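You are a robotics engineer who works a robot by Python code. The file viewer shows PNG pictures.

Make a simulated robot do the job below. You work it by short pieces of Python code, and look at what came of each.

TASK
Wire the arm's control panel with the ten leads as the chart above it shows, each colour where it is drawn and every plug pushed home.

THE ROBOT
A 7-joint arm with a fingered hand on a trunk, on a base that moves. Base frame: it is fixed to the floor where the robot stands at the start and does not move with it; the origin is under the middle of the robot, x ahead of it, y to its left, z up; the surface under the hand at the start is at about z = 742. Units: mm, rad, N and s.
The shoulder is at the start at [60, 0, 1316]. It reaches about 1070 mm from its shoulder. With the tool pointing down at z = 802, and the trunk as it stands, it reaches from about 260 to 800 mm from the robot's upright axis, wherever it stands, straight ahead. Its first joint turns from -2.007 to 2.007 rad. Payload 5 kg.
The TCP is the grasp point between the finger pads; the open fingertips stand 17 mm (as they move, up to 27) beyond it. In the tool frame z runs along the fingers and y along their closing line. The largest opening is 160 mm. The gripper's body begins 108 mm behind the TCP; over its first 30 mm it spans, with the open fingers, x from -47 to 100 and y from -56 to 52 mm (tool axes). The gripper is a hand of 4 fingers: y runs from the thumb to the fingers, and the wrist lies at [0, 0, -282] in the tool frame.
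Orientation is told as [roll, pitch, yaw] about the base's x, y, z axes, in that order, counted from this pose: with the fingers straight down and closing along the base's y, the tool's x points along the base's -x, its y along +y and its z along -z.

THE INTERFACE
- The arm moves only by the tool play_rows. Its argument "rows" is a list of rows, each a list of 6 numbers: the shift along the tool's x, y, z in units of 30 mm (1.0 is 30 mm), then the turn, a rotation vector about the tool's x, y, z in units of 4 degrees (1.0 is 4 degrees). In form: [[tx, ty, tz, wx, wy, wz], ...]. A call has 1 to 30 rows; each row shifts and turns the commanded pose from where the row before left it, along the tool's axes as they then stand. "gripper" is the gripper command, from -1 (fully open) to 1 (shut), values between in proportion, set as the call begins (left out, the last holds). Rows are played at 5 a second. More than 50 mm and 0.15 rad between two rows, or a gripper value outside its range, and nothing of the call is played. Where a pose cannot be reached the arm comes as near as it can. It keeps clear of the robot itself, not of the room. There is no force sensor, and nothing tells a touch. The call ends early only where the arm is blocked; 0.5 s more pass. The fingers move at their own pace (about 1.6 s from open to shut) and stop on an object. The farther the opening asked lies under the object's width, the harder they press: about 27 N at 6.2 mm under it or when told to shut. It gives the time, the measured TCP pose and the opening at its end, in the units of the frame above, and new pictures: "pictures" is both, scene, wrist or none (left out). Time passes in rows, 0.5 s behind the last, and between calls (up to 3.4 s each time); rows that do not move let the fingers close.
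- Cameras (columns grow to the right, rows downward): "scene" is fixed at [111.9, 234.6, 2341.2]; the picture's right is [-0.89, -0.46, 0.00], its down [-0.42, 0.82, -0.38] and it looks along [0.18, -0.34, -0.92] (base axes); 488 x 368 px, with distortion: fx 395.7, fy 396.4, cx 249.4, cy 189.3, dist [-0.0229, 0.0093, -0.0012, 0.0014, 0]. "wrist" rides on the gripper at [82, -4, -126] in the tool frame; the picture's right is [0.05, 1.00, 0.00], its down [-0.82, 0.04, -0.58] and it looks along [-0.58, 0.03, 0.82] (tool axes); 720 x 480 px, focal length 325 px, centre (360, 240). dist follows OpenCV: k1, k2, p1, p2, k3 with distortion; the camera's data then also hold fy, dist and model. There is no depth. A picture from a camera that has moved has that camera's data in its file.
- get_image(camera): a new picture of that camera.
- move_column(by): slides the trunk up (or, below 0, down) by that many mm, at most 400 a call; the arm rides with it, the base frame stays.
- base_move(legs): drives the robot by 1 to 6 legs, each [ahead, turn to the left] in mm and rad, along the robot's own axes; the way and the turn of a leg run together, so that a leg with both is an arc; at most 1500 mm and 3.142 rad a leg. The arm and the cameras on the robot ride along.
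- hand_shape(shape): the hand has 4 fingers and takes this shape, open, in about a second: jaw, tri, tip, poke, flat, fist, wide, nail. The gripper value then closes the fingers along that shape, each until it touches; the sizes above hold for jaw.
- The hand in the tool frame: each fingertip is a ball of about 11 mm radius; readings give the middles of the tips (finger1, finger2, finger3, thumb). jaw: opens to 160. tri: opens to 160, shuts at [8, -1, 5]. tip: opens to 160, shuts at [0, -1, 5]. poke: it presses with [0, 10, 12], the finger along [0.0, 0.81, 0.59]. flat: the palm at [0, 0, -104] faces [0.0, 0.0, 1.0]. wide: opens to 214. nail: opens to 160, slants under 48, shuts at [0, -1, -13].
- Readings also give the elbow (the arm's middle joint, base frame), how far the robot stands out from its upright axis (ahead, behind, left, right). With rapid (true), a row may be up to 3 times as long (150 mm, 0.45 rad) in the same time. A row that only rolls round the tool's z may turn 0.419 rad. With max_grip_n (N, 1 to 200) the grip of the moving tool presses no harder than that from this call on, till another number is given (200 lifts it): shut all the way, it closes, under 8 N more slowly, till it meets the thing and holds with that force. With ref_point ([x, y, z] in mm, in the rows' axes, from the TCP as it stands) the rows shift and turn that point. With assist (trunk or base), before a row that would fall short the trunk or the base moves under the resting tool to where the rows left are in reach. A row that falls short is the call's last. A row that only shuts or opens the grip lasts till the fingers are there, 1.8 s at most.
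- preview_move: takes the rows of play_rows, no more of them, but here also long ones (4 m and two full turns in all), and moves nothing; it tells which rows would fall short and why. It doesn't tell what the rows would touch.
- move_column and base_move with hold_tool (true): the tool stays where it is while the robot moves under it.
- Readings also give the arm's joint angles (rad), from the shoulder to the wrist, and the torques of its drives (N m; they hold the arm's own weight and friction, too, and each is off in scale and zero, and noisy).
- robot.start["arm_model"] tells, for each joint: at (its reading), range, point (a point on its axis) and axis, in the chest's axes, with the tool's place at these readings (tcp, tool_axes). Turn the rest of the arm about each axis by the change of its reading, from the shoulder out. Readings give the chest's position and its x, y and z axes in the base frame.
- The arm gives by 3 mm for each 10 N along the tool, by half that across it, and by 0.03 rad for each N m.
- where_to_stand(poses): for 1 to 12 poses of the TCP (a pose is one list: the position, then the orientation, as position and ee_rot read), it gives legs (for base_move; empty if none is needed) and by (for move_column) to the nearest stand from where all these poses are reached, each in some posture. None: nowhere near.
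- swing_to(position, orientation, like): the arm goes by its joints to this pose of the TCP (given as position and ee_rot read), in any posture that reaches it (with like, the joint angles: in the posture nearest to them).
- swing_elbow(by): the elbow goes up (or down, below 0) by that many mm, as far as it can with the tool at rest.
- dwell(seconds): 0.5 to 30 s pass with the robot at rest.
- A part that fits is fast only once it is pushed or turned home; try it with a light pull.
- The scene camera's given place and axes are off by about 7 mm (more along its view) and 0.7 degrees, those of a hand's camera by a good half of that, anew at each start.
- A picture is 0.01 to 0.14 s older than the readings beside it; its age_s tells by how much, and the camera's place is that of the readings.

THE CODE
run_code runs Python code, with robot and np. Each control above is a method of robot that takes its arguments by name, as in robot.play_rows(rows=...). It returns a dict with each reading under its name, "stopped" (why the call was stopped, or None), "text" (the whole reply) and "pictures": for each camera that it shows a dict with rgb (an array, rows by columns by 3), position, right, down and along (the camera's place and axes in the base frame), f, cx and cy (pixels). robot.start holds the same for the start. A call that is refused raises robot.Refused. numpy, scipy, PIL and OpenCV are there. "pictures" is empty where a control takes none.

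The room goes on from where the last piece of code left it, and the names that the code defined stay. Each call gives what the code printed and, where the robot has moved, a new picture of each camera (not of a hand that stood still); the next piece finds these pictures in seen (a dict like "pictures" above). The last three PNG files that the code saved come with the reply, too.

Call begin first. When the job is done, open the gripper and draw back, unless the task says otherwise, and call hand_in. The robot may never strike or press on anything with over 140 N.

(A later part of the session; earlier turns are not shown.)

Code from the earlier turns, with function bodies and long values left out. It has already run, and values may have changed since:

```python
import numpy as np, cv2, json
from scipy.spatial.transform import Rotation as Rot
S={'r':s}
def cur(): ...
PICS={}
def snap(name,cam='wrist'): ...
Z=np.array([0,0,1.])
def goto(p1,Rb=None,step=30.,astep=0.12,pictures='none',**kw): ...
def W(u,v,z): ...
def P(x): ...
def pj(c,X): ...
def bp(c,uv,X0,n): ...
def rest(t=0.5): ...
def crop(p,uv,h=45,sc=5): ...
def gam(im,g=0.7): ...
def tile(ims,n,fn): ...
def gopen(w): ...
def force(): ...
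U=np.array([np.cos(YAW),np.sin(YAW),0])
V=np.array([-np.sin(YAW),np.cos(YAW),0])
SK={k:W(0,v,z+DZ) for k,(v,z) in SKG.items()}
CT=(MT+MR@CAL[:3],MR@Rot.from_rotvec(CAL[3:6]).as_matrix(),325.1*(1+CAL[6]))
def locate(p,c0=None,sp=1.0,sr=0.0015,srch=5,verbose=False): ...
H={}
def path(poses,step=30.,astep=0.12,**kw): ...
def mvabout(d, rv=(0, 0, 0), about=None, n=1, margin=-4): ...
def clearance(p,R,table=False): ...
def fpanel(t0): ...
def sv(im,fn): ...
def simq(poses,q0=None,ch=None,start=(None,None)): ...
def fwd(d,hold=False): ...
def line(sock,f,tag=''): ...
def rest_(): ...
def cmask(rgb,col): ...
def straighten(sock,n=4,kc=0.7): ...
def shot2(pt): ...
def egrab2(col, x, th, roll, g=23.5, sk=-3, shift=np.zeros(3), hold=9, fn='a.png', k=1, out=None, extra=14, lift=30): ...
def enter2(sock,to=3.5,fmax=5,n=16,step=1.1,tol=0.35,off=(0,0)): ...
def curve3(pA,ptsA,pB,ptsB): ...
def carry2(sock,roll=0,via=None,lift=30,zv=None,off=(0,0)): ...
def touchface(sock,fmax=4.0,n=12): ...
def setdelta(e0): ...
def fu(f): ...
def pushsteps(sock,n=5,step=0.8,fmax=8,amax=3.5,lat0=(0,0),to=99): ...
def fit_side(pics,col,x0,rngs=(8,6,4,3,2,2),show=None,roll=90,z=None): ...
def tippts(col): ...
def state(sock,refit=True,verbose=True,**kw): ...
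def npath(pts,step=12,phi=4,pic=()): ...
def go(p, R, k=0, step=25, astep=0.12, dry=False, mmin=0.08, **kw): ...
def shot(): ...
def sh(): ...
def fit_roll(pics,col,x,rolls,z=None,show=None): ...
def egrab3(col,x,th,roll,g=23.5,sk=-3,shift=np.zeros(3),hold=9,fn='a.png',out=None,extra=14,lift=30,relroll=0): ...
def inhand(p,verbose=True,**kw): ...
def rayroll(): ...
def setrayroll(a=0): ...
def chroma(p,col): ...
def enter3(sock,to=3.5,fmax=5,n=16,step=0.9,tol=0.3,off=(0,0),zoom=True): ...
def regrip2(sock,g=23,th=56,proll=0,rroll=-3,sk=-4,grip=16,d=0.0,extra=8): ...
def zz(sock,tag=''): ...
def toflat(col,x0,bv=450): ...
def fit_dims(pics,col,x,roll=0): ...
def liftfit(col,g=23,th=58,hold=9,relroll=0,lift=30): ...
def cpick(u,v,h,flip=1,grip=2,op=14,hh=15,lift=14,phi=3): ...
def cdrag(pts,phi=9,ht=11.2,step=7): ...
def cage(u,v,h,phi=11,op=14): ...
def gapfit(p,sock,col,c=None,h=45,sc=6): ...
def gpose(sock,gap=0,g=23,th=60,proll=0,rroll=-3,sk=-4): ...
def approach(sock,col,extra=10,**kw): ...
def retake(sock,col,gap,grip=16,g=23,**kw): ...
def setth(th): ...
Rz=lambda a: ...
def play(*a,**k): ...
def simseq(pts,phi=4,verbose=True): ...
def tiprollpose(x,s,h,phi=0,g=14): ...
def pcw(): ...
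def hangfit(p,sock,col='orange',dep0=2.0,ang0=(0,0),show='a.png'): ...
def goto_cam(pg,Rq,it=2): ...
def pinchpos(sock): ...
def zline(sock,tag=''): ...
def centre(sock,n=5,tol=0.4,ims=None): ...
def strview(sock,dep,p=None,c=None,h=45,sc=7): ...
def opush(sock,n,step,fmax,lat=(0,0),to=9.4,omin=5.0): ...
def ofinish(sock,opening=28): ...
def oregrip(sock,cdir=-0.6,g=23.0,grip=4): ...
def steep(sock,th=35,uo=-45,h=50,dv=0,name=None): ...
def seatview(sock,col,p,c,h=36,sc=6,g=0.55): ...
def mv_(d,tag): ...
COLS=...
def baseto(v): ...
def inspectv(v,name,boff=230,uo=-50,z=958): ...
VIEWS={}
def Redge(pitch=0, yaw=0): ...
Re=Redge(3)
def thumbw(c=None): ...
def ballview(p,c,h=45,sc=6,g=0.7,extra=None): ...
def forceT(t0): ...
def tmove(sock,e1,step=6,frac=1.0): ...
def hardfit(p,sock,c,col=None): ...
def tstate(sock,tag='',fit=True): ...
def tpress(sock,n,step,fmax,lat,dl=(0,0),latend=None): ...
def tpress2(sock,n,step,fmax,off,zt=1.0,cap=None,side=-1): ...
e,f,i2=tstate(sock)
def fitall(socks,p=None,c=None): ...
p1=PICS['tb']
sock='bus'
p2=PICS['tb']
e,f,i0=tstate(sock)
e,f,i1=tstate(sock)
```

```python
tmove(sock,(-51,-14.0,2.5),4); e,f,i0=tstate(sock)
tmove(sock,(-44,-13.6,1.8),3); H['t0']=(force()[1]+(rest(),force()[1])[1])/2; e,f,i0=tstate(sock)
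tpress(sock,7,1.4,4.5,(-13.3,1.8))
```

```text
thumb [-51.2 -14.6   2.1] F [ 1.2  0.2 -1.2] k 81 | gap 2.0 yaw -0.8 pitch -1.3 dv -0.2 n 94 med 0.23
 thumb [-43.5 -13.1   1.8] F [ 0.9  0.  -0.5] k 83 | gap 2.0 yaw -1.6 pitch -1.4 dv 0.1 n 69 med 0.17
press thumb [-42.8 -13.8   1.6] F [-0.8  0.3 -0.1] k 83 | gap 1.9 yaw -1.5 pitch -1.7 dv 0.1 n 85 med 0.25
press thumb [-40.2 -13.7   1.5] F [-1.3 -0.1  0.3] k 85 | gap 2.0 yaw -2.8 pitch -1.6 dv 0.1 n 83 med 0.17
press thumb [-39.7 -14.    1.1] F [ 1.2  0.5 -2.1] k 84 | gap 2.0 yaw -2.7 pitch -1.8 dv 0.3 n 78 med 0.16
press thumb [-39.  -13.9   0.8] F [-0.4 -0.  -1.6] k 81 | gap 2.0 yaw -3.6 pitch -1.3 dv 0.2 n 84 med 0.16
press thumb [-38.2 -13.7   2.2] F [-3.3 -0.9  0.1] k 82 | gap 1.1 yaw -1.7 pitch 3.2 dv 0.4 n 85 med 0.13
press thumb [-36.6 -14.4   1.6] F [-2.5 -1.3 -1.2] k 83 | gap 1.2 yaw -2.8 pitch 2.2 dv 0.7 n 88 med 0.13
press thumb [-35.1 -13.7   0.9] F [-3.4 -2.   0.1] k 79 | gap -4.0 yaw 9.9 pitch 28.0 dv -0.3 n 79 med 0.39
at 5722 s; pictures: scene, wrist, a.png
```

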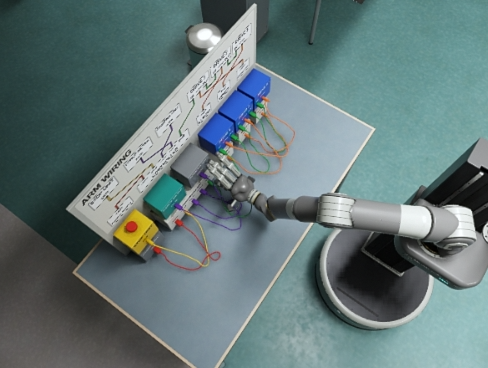

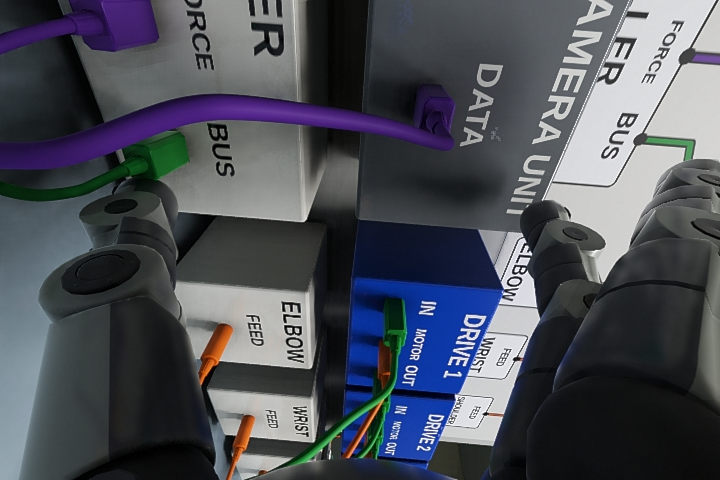

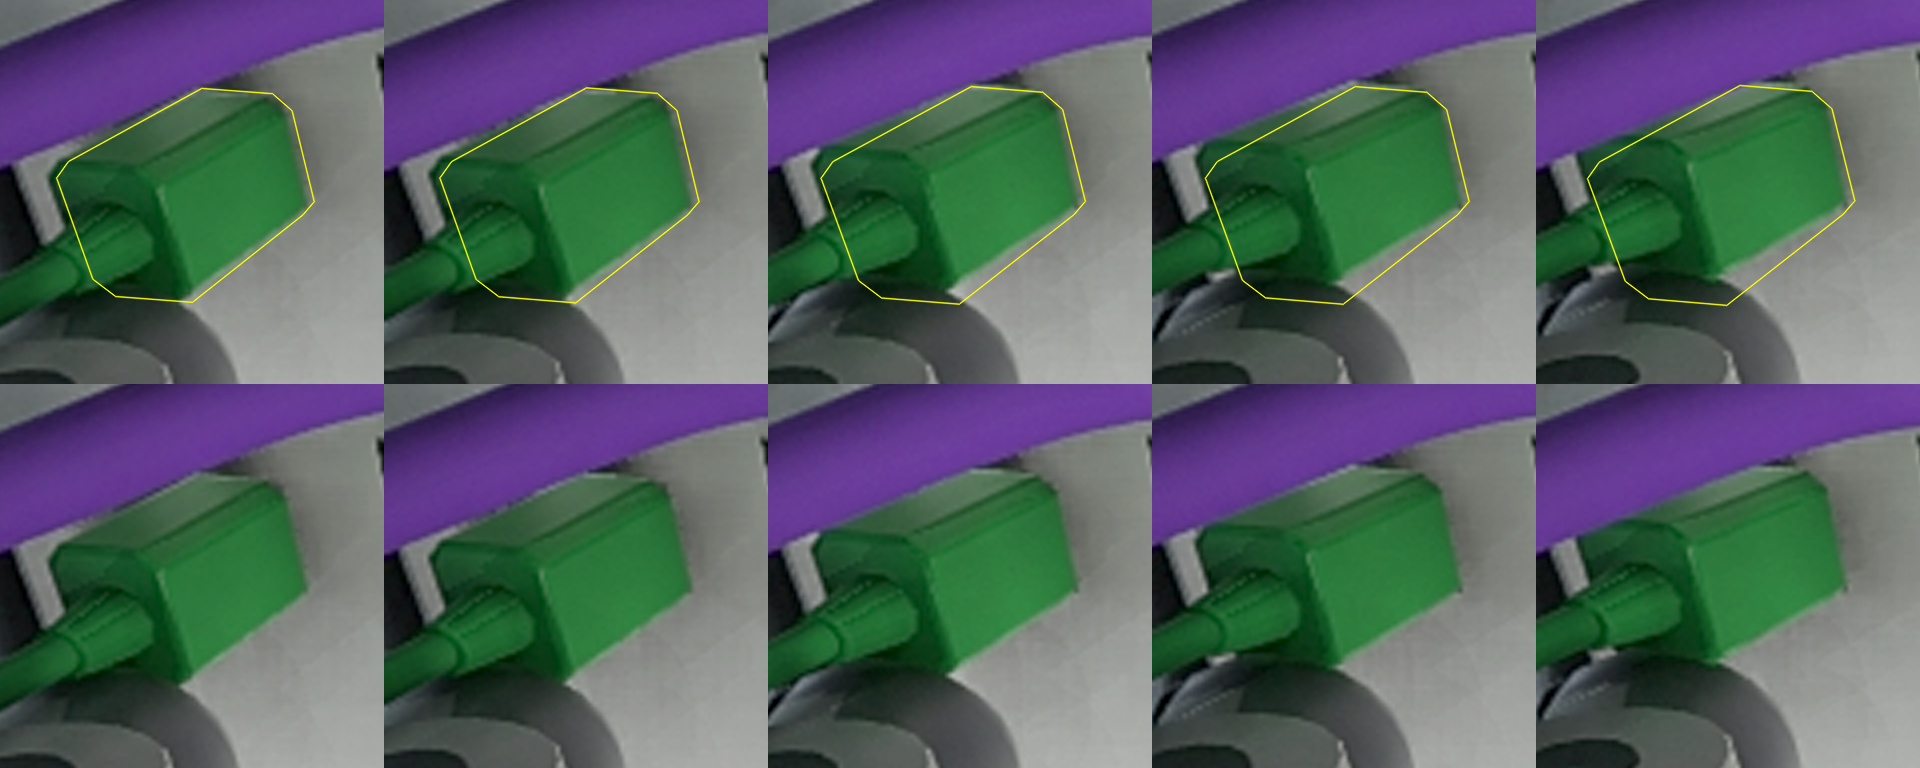

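```python
goto(cur()[0]-U*14-V*2,cur()[1],5,0.05,margin=-2); rest(); e,f,i0=tstate(sock)
tmove(sock,(-65,-16,16),6); e,f,i1=tstate(sock); VIEWS['e1']=(PICS['tb'],H['tc'])
tmove(sock,(-110,-16,50),10); e,f,i2=tstate(sock); VIEWS['e2']=(PICS['tb'],H['tc'])
tmove(sock,(-170,-16,85),12); e,f,i3=tstate(sock); VIEWS['e3']=(PICS['tb'],H['tc'])
tile([i0,i1,i2],3,'a.png')
print(CT)
```

```text
thumb [-47.5 -14.4   0.9] F [ 0.5  0.4 -0.4] k 83 | gap 1.7 yaw -4.3 pitch -1.4 dv 0.5 n 96 med 0.23
 thumb [-65.4 -16.2  16.4] F [-1.4  0.   2. ] k 79 | gap 1.7 yaw -4.4 pitch -1.6 dv 0.4 n 87 med 0.21
 thumb [-109.3  -15.6   50.4] F [-1.9  0.3  4.2] k 73 | gap 1.9 yaw -5.3 pitch -2.2 dv 0.1 n 75 med 0.24
 thumb [-170.4  -16.4   84.4] F [-3.1 -0.1  8.4] k 59 | gap 2.1 yaw -6.0 pitch -2.8 dv -0.3 n 59 med 0.36
(array([  76.23,   -2.08, -122.87]), array([[ 0.05, -0.81, -0.58],
       [ 1.  ,  0.04,  0.03],
       [-0.  , -0.58,  0.82]]), np.float64(324.96998515377373))
at 5729 s; pictures: scene, wrist, a.png
```

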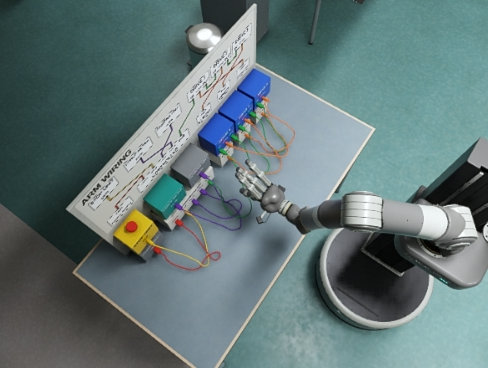

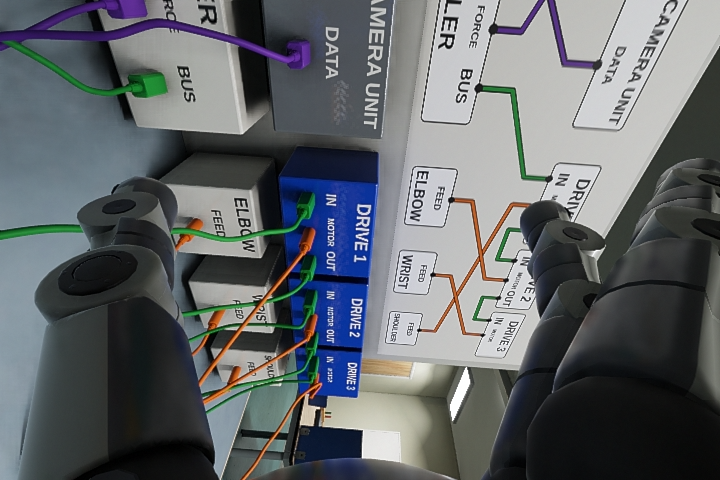

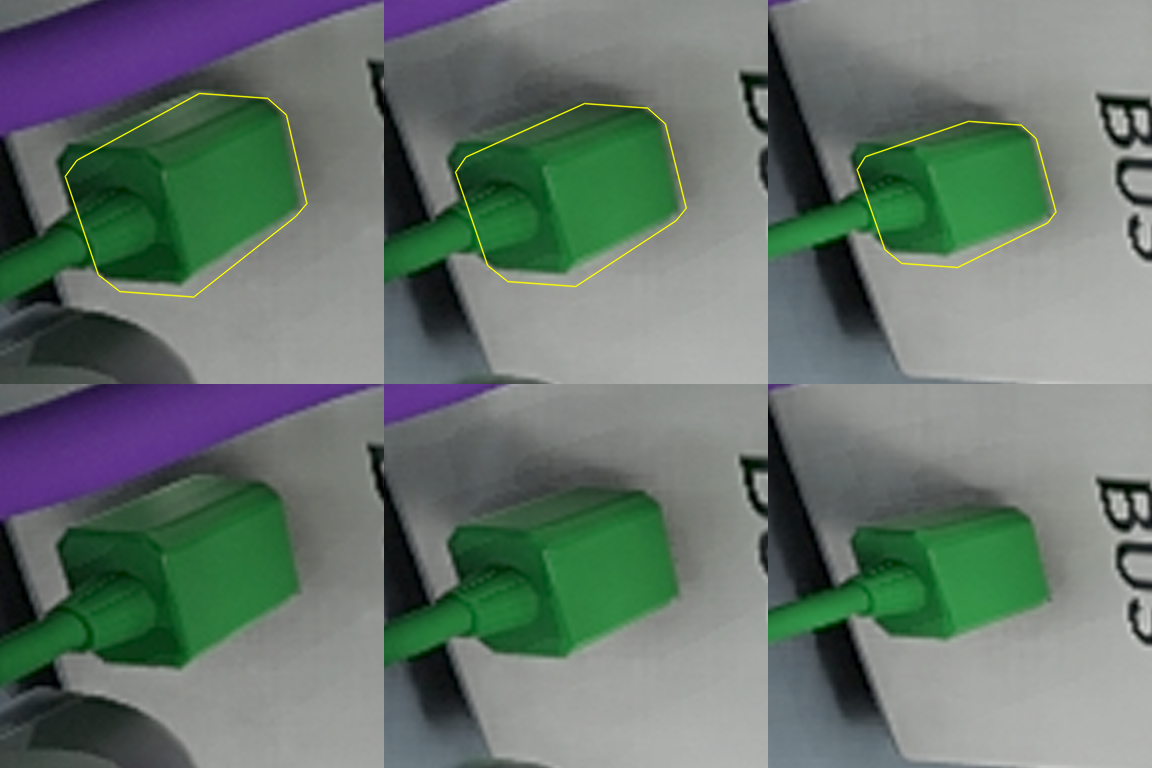

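```python
from scipy import ndimage
def carve(col,views,ur=(-230,-25),vr=(-130,170),zr=(743,925),d=2.5,need=3):
    us=np.arange(*ur,d); vs=np.arange(*vr,d); zs=np.arange(*zr,d)
    G=np.stack(np.meshgrid(us,vs,zs,indexing='ij'),-1).reshape(-1,3)
    X=np.array(W(0,0,0))+G[:,:1]*U+G[:,1:2]*V+G[:,2:]*Z
    hit=np.zeros(len(G),int); miss=np.zeros(len(G),int)
    for nm in views:
        p,c=VIEWS[nm]; m=cv2.dilate(cmask(p['rgb'],col),np.ones((3,3),np.uint8))>0.5
        hm=np.zeros((480,720),np.uint8)
        cv2.fillPoly(hm,[np.array([[15,480],[35,270],[78,195],[140,172],[182,190],[185,320],[220,450],[480,450],[520,200],[590,195],[640,160],[720,150],[720,480]])],1)
        dz=(X-c[0])@c[1][:,2]; q=np.round(pj(c,X)).astype(int); ok=(dz>15)&(q[:,0]>=0)&(q[:,0]<720)&(q[:,1]>=0)&(q[:,1]<480)
        qq=np.clip(q,0,[719,479]); mm=m[qq[:,1],qq[:,0]]&ok; hh_=hm[qq[:,1],qq[:,0]]>0
        hit+=mm; miss+=ok&~mm&~hh_
    good=((hit>=need)&(miss==0)).reshape(len(us),len(vs),len(zs))
    for j in range(len(zs)-1,-1,-5):
        lab,n=ndimage.label(good[:,:,j],np.ones((3,3)))
        print(col,'z',zs[j],[(round(us[0]+d*a),round(vs[0]+d*b)) for a,b in ndimage.center_of_mass(good[:,:,j],lab,range(1,n+1))])
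carve('purple',['s3','s4','e1','e2','e3']); carve('green',['s3','s4','e1','e2','e3'])
for nm,uv,xs in (('distal',(281,210),12),('knuckle',(168,259),14),('fdistal',(436,215),11),('fknuckle',(514,279),13)):
    print(nm,bp(CT,uv,np.array([xs,0,0]),np.array([1.,0,0])).round(1))
```

```text
purple z 923.0 []
purple z 910.5 [(-43, 31)]
purple z 898.0 [(-126, 48), (-100, 43), (-72, 38), (-35, 28)]
purple z 885.5 [(-130, 50), (-96, 45), (-84, 43)]
purple z 873.0 [(-140, 58), (-96, 47)]
purple z 860.5 [(-139, 48), (-139, 58), (-132, 55), (-108, 49)]
purple z 848.0 [(-148, 50), (-142, 45), (-140, 52), (-111, 46)]
purple z 835.5 [(-142, 45), (-112, 41), (-78, 53)]
purple z 823.0 [(-150, 43), (-114, 41), (-58, 58)]
purple z 810.5 [(-113, 41), (-30, 52)]
purple z 798.0 [(-114, 40), (-31, 52)]
purple z 785.5 [(-112, 38), (-86, 38), (-80, 42), (-46, 51)]
purple z 773.0 [(-104, 32), (-87, 38), (-28, 51)]
purple z 760.5 [(-90, 38)]
purple z 748.0 []
green z 923.0 []
green z 910.5 [(-118, -128), (-38, -99)]
green z 898.0 [(-116, -130), (-72, -92)]
green z 885.5 [(-84, -89)]
green z 873.0 [(-100, -85)]
green z 860.5 [(-113, -73)]
green z 848.0 [(-122, -66)]
green z 835.5 []
green z 823.0 [(-188, -22), (-170, -34)]
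green z 810.5 [(-179, -32)]
green z 798.0 [(-78, 10), (-33, 1)]
green z 785.5 [(-82, 16), (-61, 2), (-36, 1)]
green z 773.0 [(-94, 30), (-30, -3)]
green z 760.5 []
green z 748.0 []
distal [ 12.  -28.5 -15.2]
knuckle [ 14.  -54.4 -49.2]
fdistal [ 11.   32.  -11.7]
fknuckle [ 13.   47.6 -50.6]
at 5729 s; pictures: none, as the robot has not moved
```

```python
goto(W(-230,-14,1010),Re,15)
pg,Rq,Rm,fr=gpose('bus',gap=1.7,g=22.5,th=60)
p0_,R0q=cur(); rv_=Rot.from_matrix(R0q.T@Rq).as_rotvec(); tg=W(-240,-5,990)
ps=[(p0_+(tg-p0_)*t_,R0q@Rot.from_rotvec(rv_*t_).as_matrix()) for t_ in (0.25,0.5,0.75,1.0)]
print(simq(ps)); path(ps,step=20,astep=0.1)
play([[0]*6]*2,gripper=gopen(27),max_grip_n=3)
print(P(pg).round(1))
ims=[]
goto(pg-U*140+Z*110-V*4,Rq,12); rest(); ims.append(snap('q')['rgb']); H['t0']=force()[1]
goto(pg-U*90+Z*66-V*4,Rq,6); rest(); ims.append(snap('q')['rgb']); print(fpanel(H['t0']),np.round(S['r']['joint angles'],2))
tile(ims,2,'a.png')
```

```text
{'q': array([ 0.96,  0.55, -0.03,  2.15,  1.23, -0.87,  1.29]), 'margin': np.float64(0.33), 'q6min': np.float64(0.87), 'err': np.float64(0.001)}
[-28.2   2.  790. ]
[ 3.7  0.5 -4.3] [ 1.09  0.99 -0.01  1.72  1.08 -0.84  1.32]
at 5744 s; pictures: scene, wrist, a.png
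```

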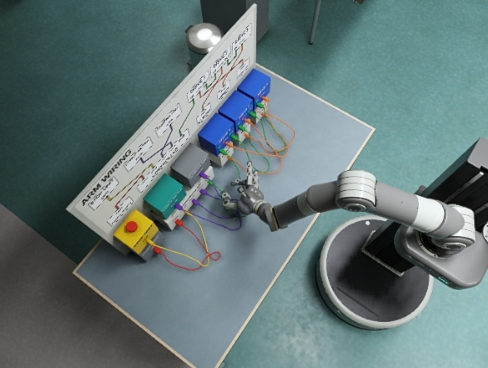

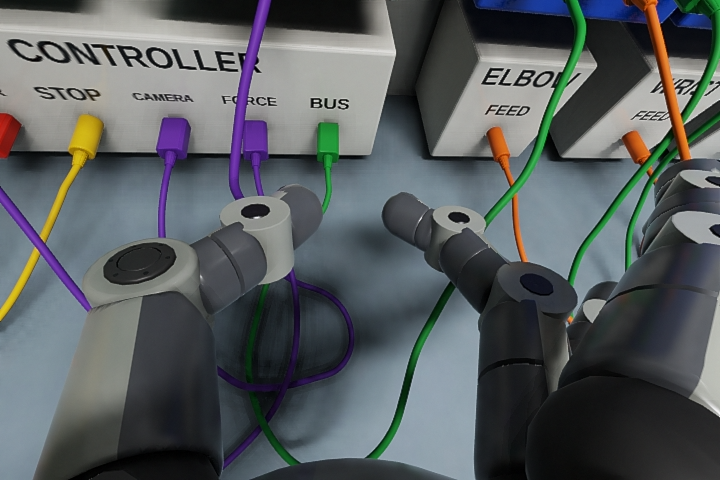

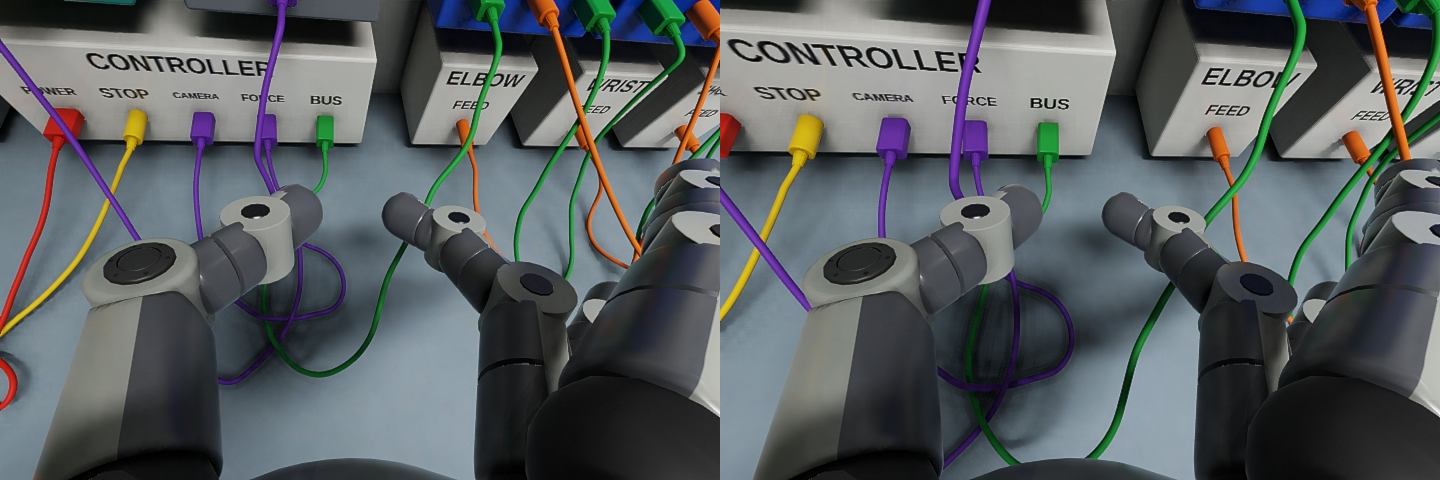

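```python
ims=[]
for d_ in (-U*80+Z*60-V*18,-U*45+Z*42-V*16,-U*22+Z*26-V*6):
    goto(pg+d_,Rq,5); rest(); ims.append(snap('q')['rgb']); print(fpanel(H['t0']))
p=PICS['q']; c,k=locate(p); fitall(['bus','cf'],p,c)
tile(ims[:2],2,'a.png')
```

```text
[ 2.1  0.  -3.9]
[ 5.3  0.9 -6.9]
[ 4.4  0.7 -7.3]
   bus gap -0.1 yaw -2.6 pitch 13.7 dv 0.1 n 75 med 0.24
   cf gap 0.4 yaw 2.0 pitch 0.6 dv 0.0 n 77 med 0.19
at 5751 s; pictures: scene, wrist, a.png
```

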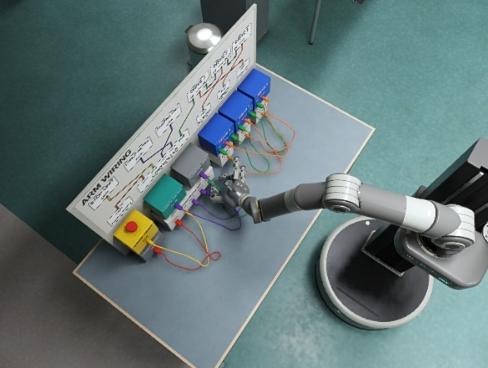

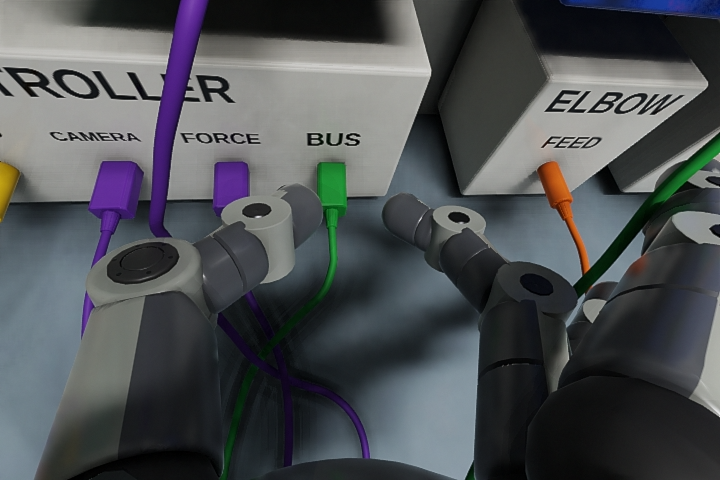

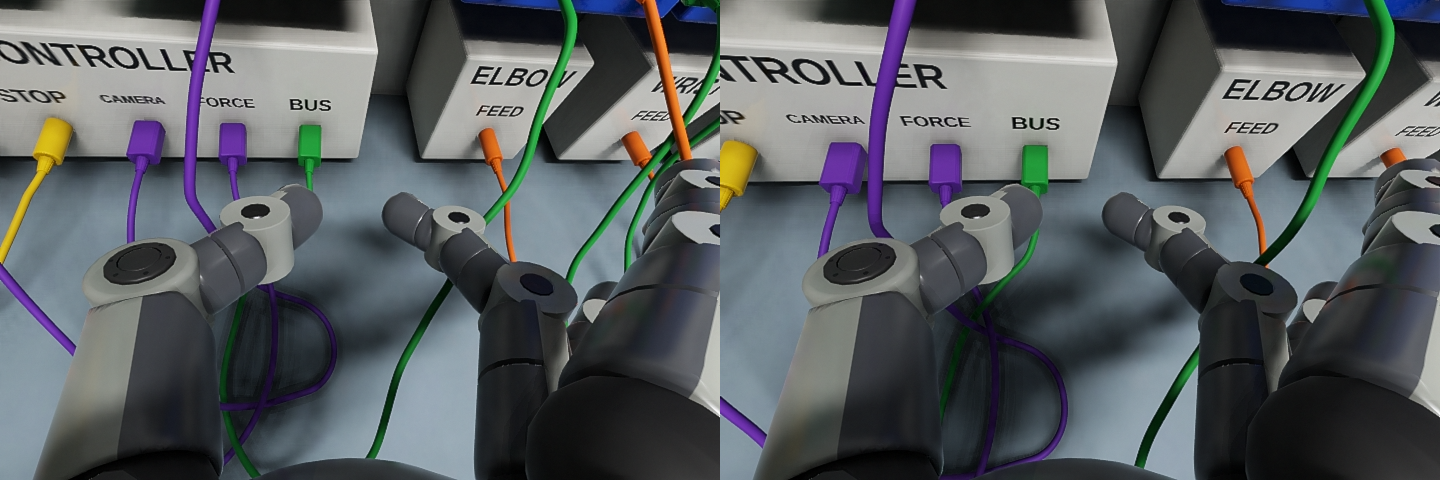

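```python
retake('bus','green',1.7,grip=16,g=22.5,th=60)
print(S['r']['opening'],S['r']['fingertips'])
```

```text
bus gap 0.1 yaw,pitch [-2.4 12.1] dv -0.2 110 0.27
retake o 11.0 dep 11.1 e [11.3 -0.6  0.2] ang [-3.1  2.9 -3.1] idle -16 F [ 7.5  3.7 -4.1] | g 21.0 d 0.1 th 57.2 skew -3.9 y 0.8 [138, 8 0.17
11.0 [[30.3, 108.8, -2.3], [-0.5, 17.0, 6.6], [-29.8, 96.1, 3.9], [0.1, -16.7, 4.6]]
at 5759 s; pictures: scene, wrist, b.png
```

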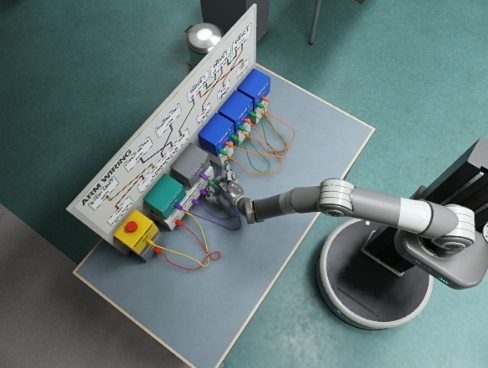

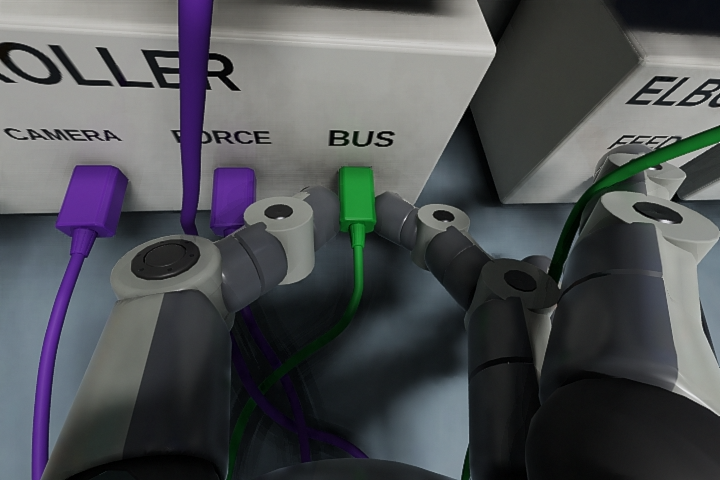

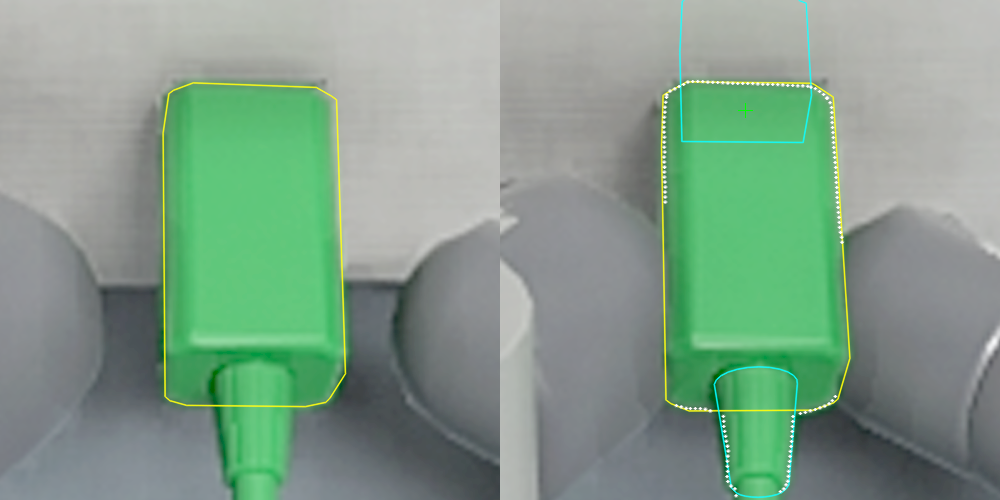

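```python
straighten('bus',n=3)
pushsteps('bus',n=9,step=0.9,fmax=13,amax=6)
```

```text
str dep 11.0 e [11.3 -0.6  0.1] ang [-3.5  2.7 -3.1] idle -16 F [ 8.4  5.  -6.1] | g 21.1 d 0.1 th 57.3 skew -3.9 y 0.8 [138, 8 0.17
str dep 11.1 e [11.2 -0.5  0.4] ang [-3.6  2.8 -2.9] idle -16 F [ 8.3  5.9 -6.8] | g 20.9 d 0.1 th 57.1 skew -4.0 y 0.7 [139, 8 0.14
str dep 11.2 e [11.2 -0.5  0.4] ang [-4.4  1.4 -1.3] idle -16 F [ 7.7  8.3 -7.2] | g 21.1 d 0.1 th 58.4 skew -5.7 y 0.5 [136, 8 0.17
fu -4.0 o 11.0 dep 11.2 e [11.2 -0.6  0.3] ang [-5.   1.4 -0.5] idle -16 F [ 5.7  9.5 -8.1] | g 21.1 d 0.1 th 58.4 skew -6.4 y 0.5 [136, 8 0.18
fu -5.7 o 11.0 dep 11.1 e [11.2 -0.6  0.2] ang [-5.5  0.9 -0.1] idle -16 F [ 1.7  8.1 -6.2] | g 20.9 d 0.1 th 58.8 skew -6.8 y 0.5 [136, 8 0.19
fu -5.6 o 11.0 dep 11.1 e [11.3 -0.7 -0. ] ang [-5.2  0.6 -0.2] idle -15 F [ 2.8  8.3 -7. ] | g 20.8 d 0.1 th 59.1 skew -6.8 y 0.5 [135, 7 0.2
fu -7.7 o 11.0 dep 11.1 e [11.3 -0.6  0. ] ang [-5.2  0.6 -0.2] idle -15 F [-0.7  8.4 -5.8] | g 20.8 d 0.1 th 59.0 skew -6.8 y 0.5 [135, 7 0.19
fu -9.2 o 11.4 dep 11.1 e [11.1 -0.7  0. ] ang [-5.4  0.  -0.4] idle -15 F [-0.9  7.4 -6.9] | g 21.2 d 0.1 th 59.6 skew -6.6 y 0.6 [136, 8 0.18
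fu -10.8 o 11.4 dep 11.2 e [11.2 -0.7  0.1] ang [-5.5  0.4 -0.7] idle -15 F [-4.8  7.6 -5. ] | g 21.1 d 0.1 th 59.2 skew -6.2 y 0.7 [134, 8 0.16
fu -11.0 o 11.4 dep 11.9 e [11.9 -0.7  0.2] ang [-5.4  0.7 -0.5] idle -14 F [-4.4  8.3 -5.5] | g 21.0 d 0.1 th 58.9 skew -6.5 y 0.7 [135, 8 0.15
fu -12.6 o 11.4 dep 12.2 e [12.4 -0.7  0.1] ang [-5.7  0.7 -0.1] idle -13 F [-4.6  7.4 -6.7] | g 20.9 d 0.2 th 58.8 skew -6.8 y 0.8 [136, 8 0.17
fu -15.1 o 11.5 dep 12.2 e [12.4 -0.7 -0. ] ang [-5.9  0.9 -0.2] idle -13 F [-5.6  8.1 -7.9] | g 20.8 d 0.2 th 58.6 skew -6.7 y 0.9 [136, 8 0.18
at 5764 s; pictures: scene, wrist, a.png
```

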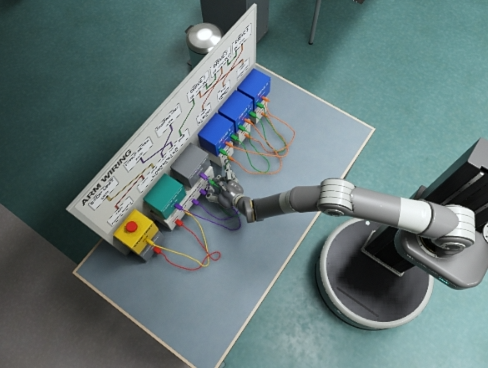

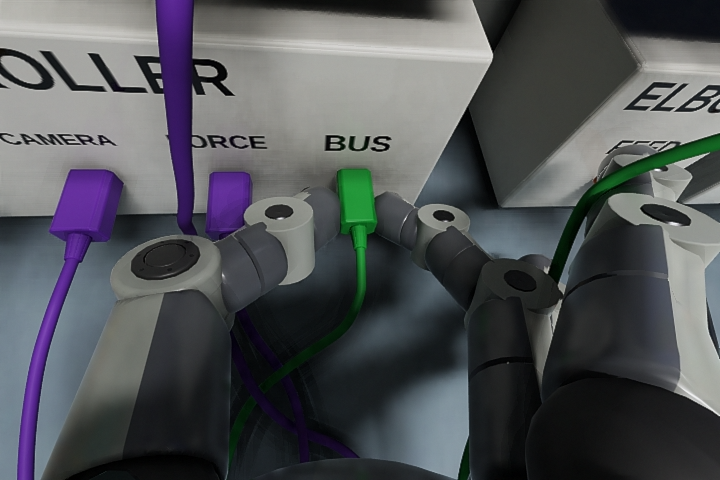

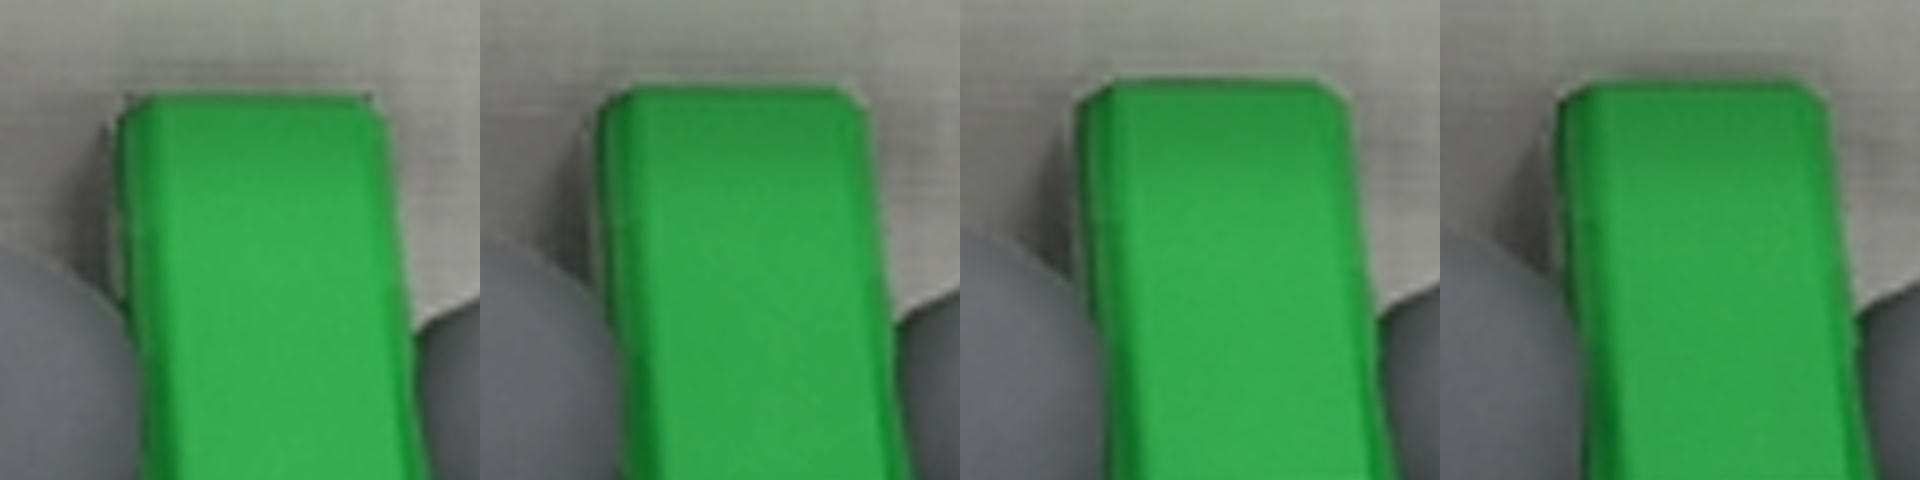

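```python
def stq(d,tag):
    mvabout(d,margin=-8); state(sock,verbose=False); f=fpanel(H['t0']); line(sock,f,tag+' fu %.1f'%fu(f)); return f
f=stq([0.3,1.0,0],'lat'); f=stq([0.5,0.6,0],'lat')
for i in range(4):
    f=stq([1.0,0,0],'push')
    if fu(f)<-20: break
sv(gam(crop(PICS['st'],pj(H['c'],SK[sock])+[0,22],45,8),0.8),'a.png')
```

```text
lat fu -15.6 dep 12.3 e [12.5 -0.8 -0. ] ang [-6.2  0.8 -0.2] idle -13 F [-7.1  6.5 -7.1] | g 20.7 d 0.1 th 58.7 skew -6.7 y 0.9 [137, 8 0.18
lat fu -15.7 dep 12.2 e [12.6 -0.4 -0.3] ang [-2.3  0.4  0.1] idle -13 F [-6.7  6.8 -7.5] | g 20.6 d 0.2 th 59.0 skew -7.2 y 0.9 [136, 8 0.15
push fu -17.9 dep 12.4 e [12.5 -0.7  0.2] ang [-5.3  1.4 -0.3] idle -13 F [-7.8  6.5 -8.4] | g 20.4 d 0.2 th 58.1 skew -6.7 y 1.1 [139, 8 0.19
push fu -18.7 dep 12.3 e [12.6 -0.8 -0. ] ang [-5.7  1.2 -0.4] idle -13 F [-10.5   5.8  -6.8] | g 20.2 d 0.2 th 58.3 skew -6.6 y 1.2 [138, 8 0.19
push fu -20.1 dep 12.3 e [12.6 -0.8  0. ] ang [-6.   1.4 -0.3] idle -12 F [-11.1   6.1  -7.5] | g 19.9 d 0.2 th 58.0 skew -6.7 y 1.3 [138, 8 0.18
at 5766 s; pictures: scene, wrist, a.png
```

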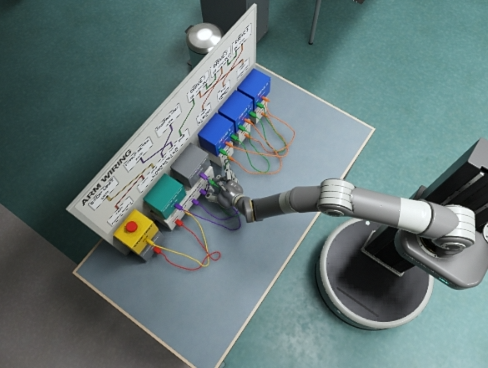

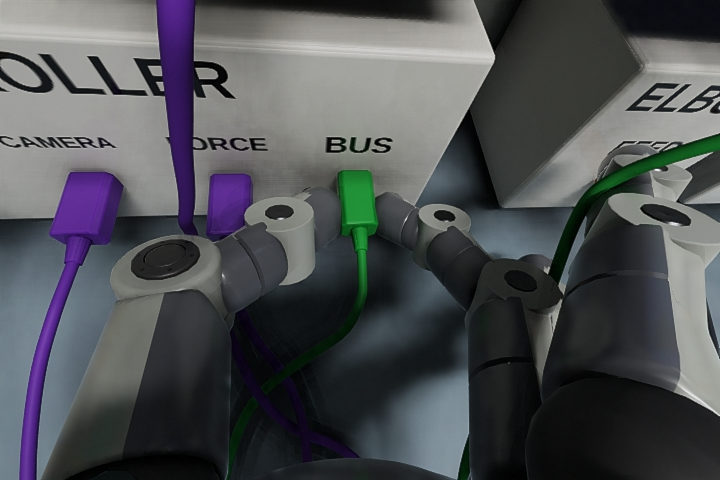

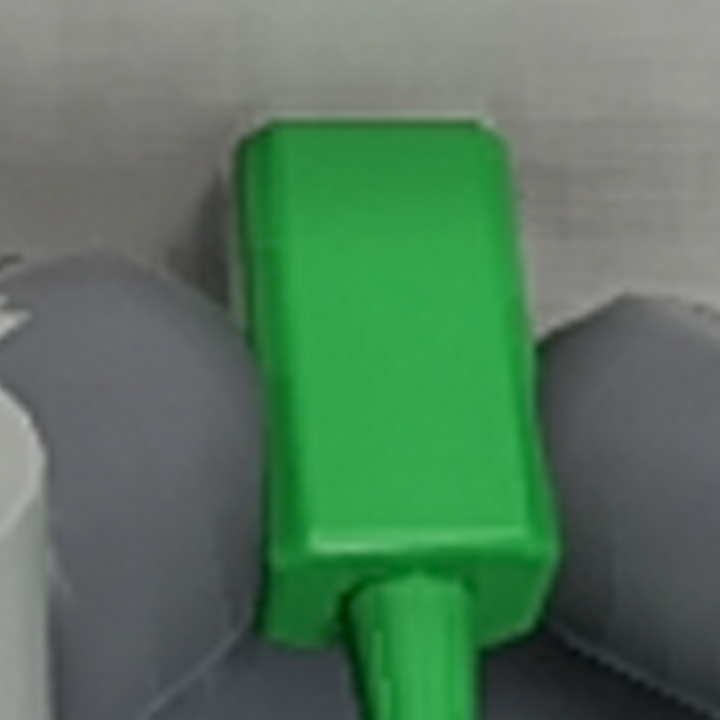

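```python
f=stq([-3.5,0.3,0],'ease')
play([[0]*6]*2,gripper=gopen(27),margin=-8); rest(); print(fpanel(H['t0']),S['r']['fingertips'])
p=snap('q'); c,k=locate(p); i0=seatview('bus','green',p,c,h=45,sc=5); fitall(['cf'],p,c)
Rq=cur()[1]; pg=cur()[0].copy(); ims=[]
for d_ in (-U*6+Z*12,-U*22+Z*26-V*5,-U*45+Z*42-V*12):
    goto(pg+d_,Rq,5,margin=-8); rest(); ims.append(snap('q')['rgb']); print(fpanel(H['t0']))
tile(ims[:2],2,'a.png'); sv(i0,'b.png')
```

```text
ease fu -12.8 dep 12.3 e [12.6 -0.8  0. ] ang [-6.1  1.3 -0.2] idle -13 F [-5.2  5.7 -6.3] | g 20.0 d 0.2 th 58.2 skew -6.9 y 1.2 [138, 8 0.19
[-5.7 -1.6 -4.1] [[30.4, 126.4, -18.8], [-0.1, 23.8, 6.1], [-29.8, 124.6, -15.4], [1.0, -24.8, 4.6]]
   cf gap 1.3 yaw -4.0 pitch 0.6 dv 0.3 n 80 med 0.10
[ 3.6  5.8 -6. ]
[ 6.6  5.  -5.5]
[ 5.4  5.1 -3.6]
at 5775 s; pictures: scene, wrist, a.png, b.png
```

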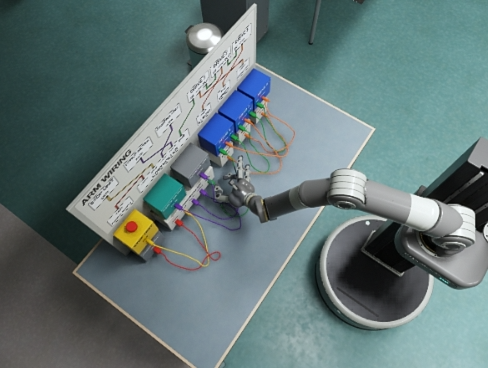

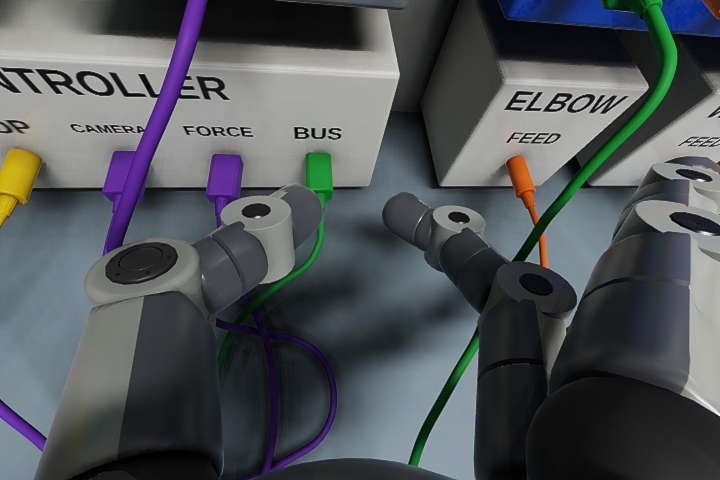

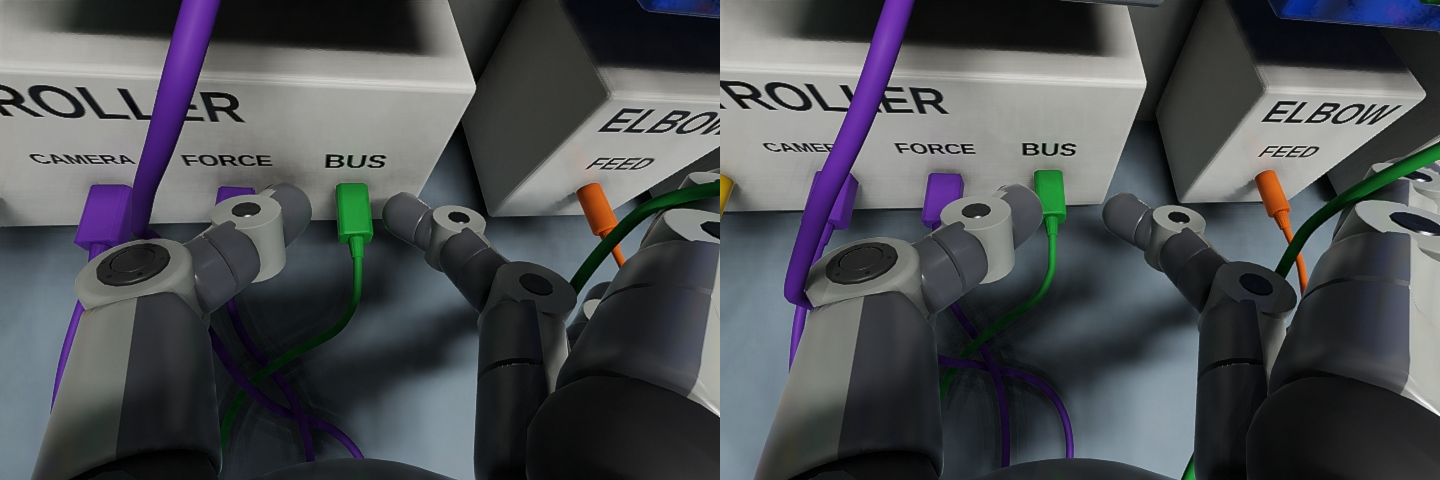

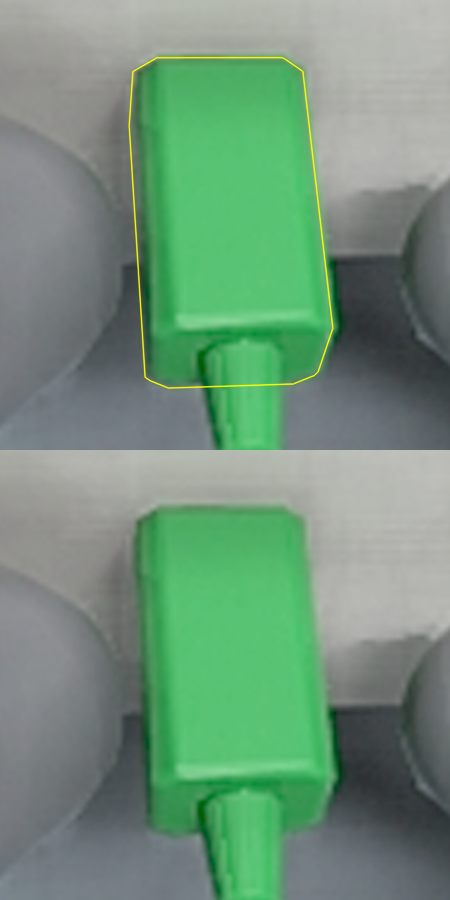

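```python
for d_ in (-U*80+Z*60-V*14,-U*140+Z*110-V*4):
    goto(pg+d_,Rq,6,margin=-8); rest(); p=snap('q'); c,k=locate(p); print(k); fitall(['cc','cf','bus','elb'],p,c)
goto(W(-170,20,1000),Rq,15)
play([[0]*6]*2,gripper=-1)
p,c=inspectv(70,'s4b')
tile([seatview(s_,COLS[s_],p,c,h=32,sc=5) for s_ in ('force','camd')],2,'a.png')
tile([seatview(s_,COLS[s_],p,c,h=23,sc=8) for s_ in ('cs','cc','cf','bus')],4,'b.png')
```

```text
44
   cc gap 0.3 yaw -0.6 pitch -0.2 dv -0.0 n 61 med 0.07
   cf gap 1.7 yaw -3.2 pitch 2.0 dv 0.3 n 71 med 0.20
   bus gap 0.5 yaw 0.6 pitch -2.4 dv -0.0 n 69 med 0.29
   elb gap 2.8 yaw -21.5 pitch -24.6 dv -0.3 n 41 med 0.23
48
   cc gap 0.6 yaw 0.2 pitch -1.0 dv 0.0 n 55 med 0.12
   cf gap 1.8 yaw -3.5 pitch 1.7 dv 0.3 n 54 med 0.16
   bus gap 0.5 yaw -0.4 pitch -2.1 dv -0.3 n 50 med 0.43
   elb gap -0.1 yaw 0.5 pitch 0.8 dv -0.1 n 29 med 0.16
base [-851.62 -157.15] 88.9 None []
s4b k 36 cam [ -57.5   78.  1101.8] [ 1.48  0.89  0.35  1.31  2.34 -0.65 -0.43]
at 5789 s; pictures: scene, wrist, a.png, b.png
```

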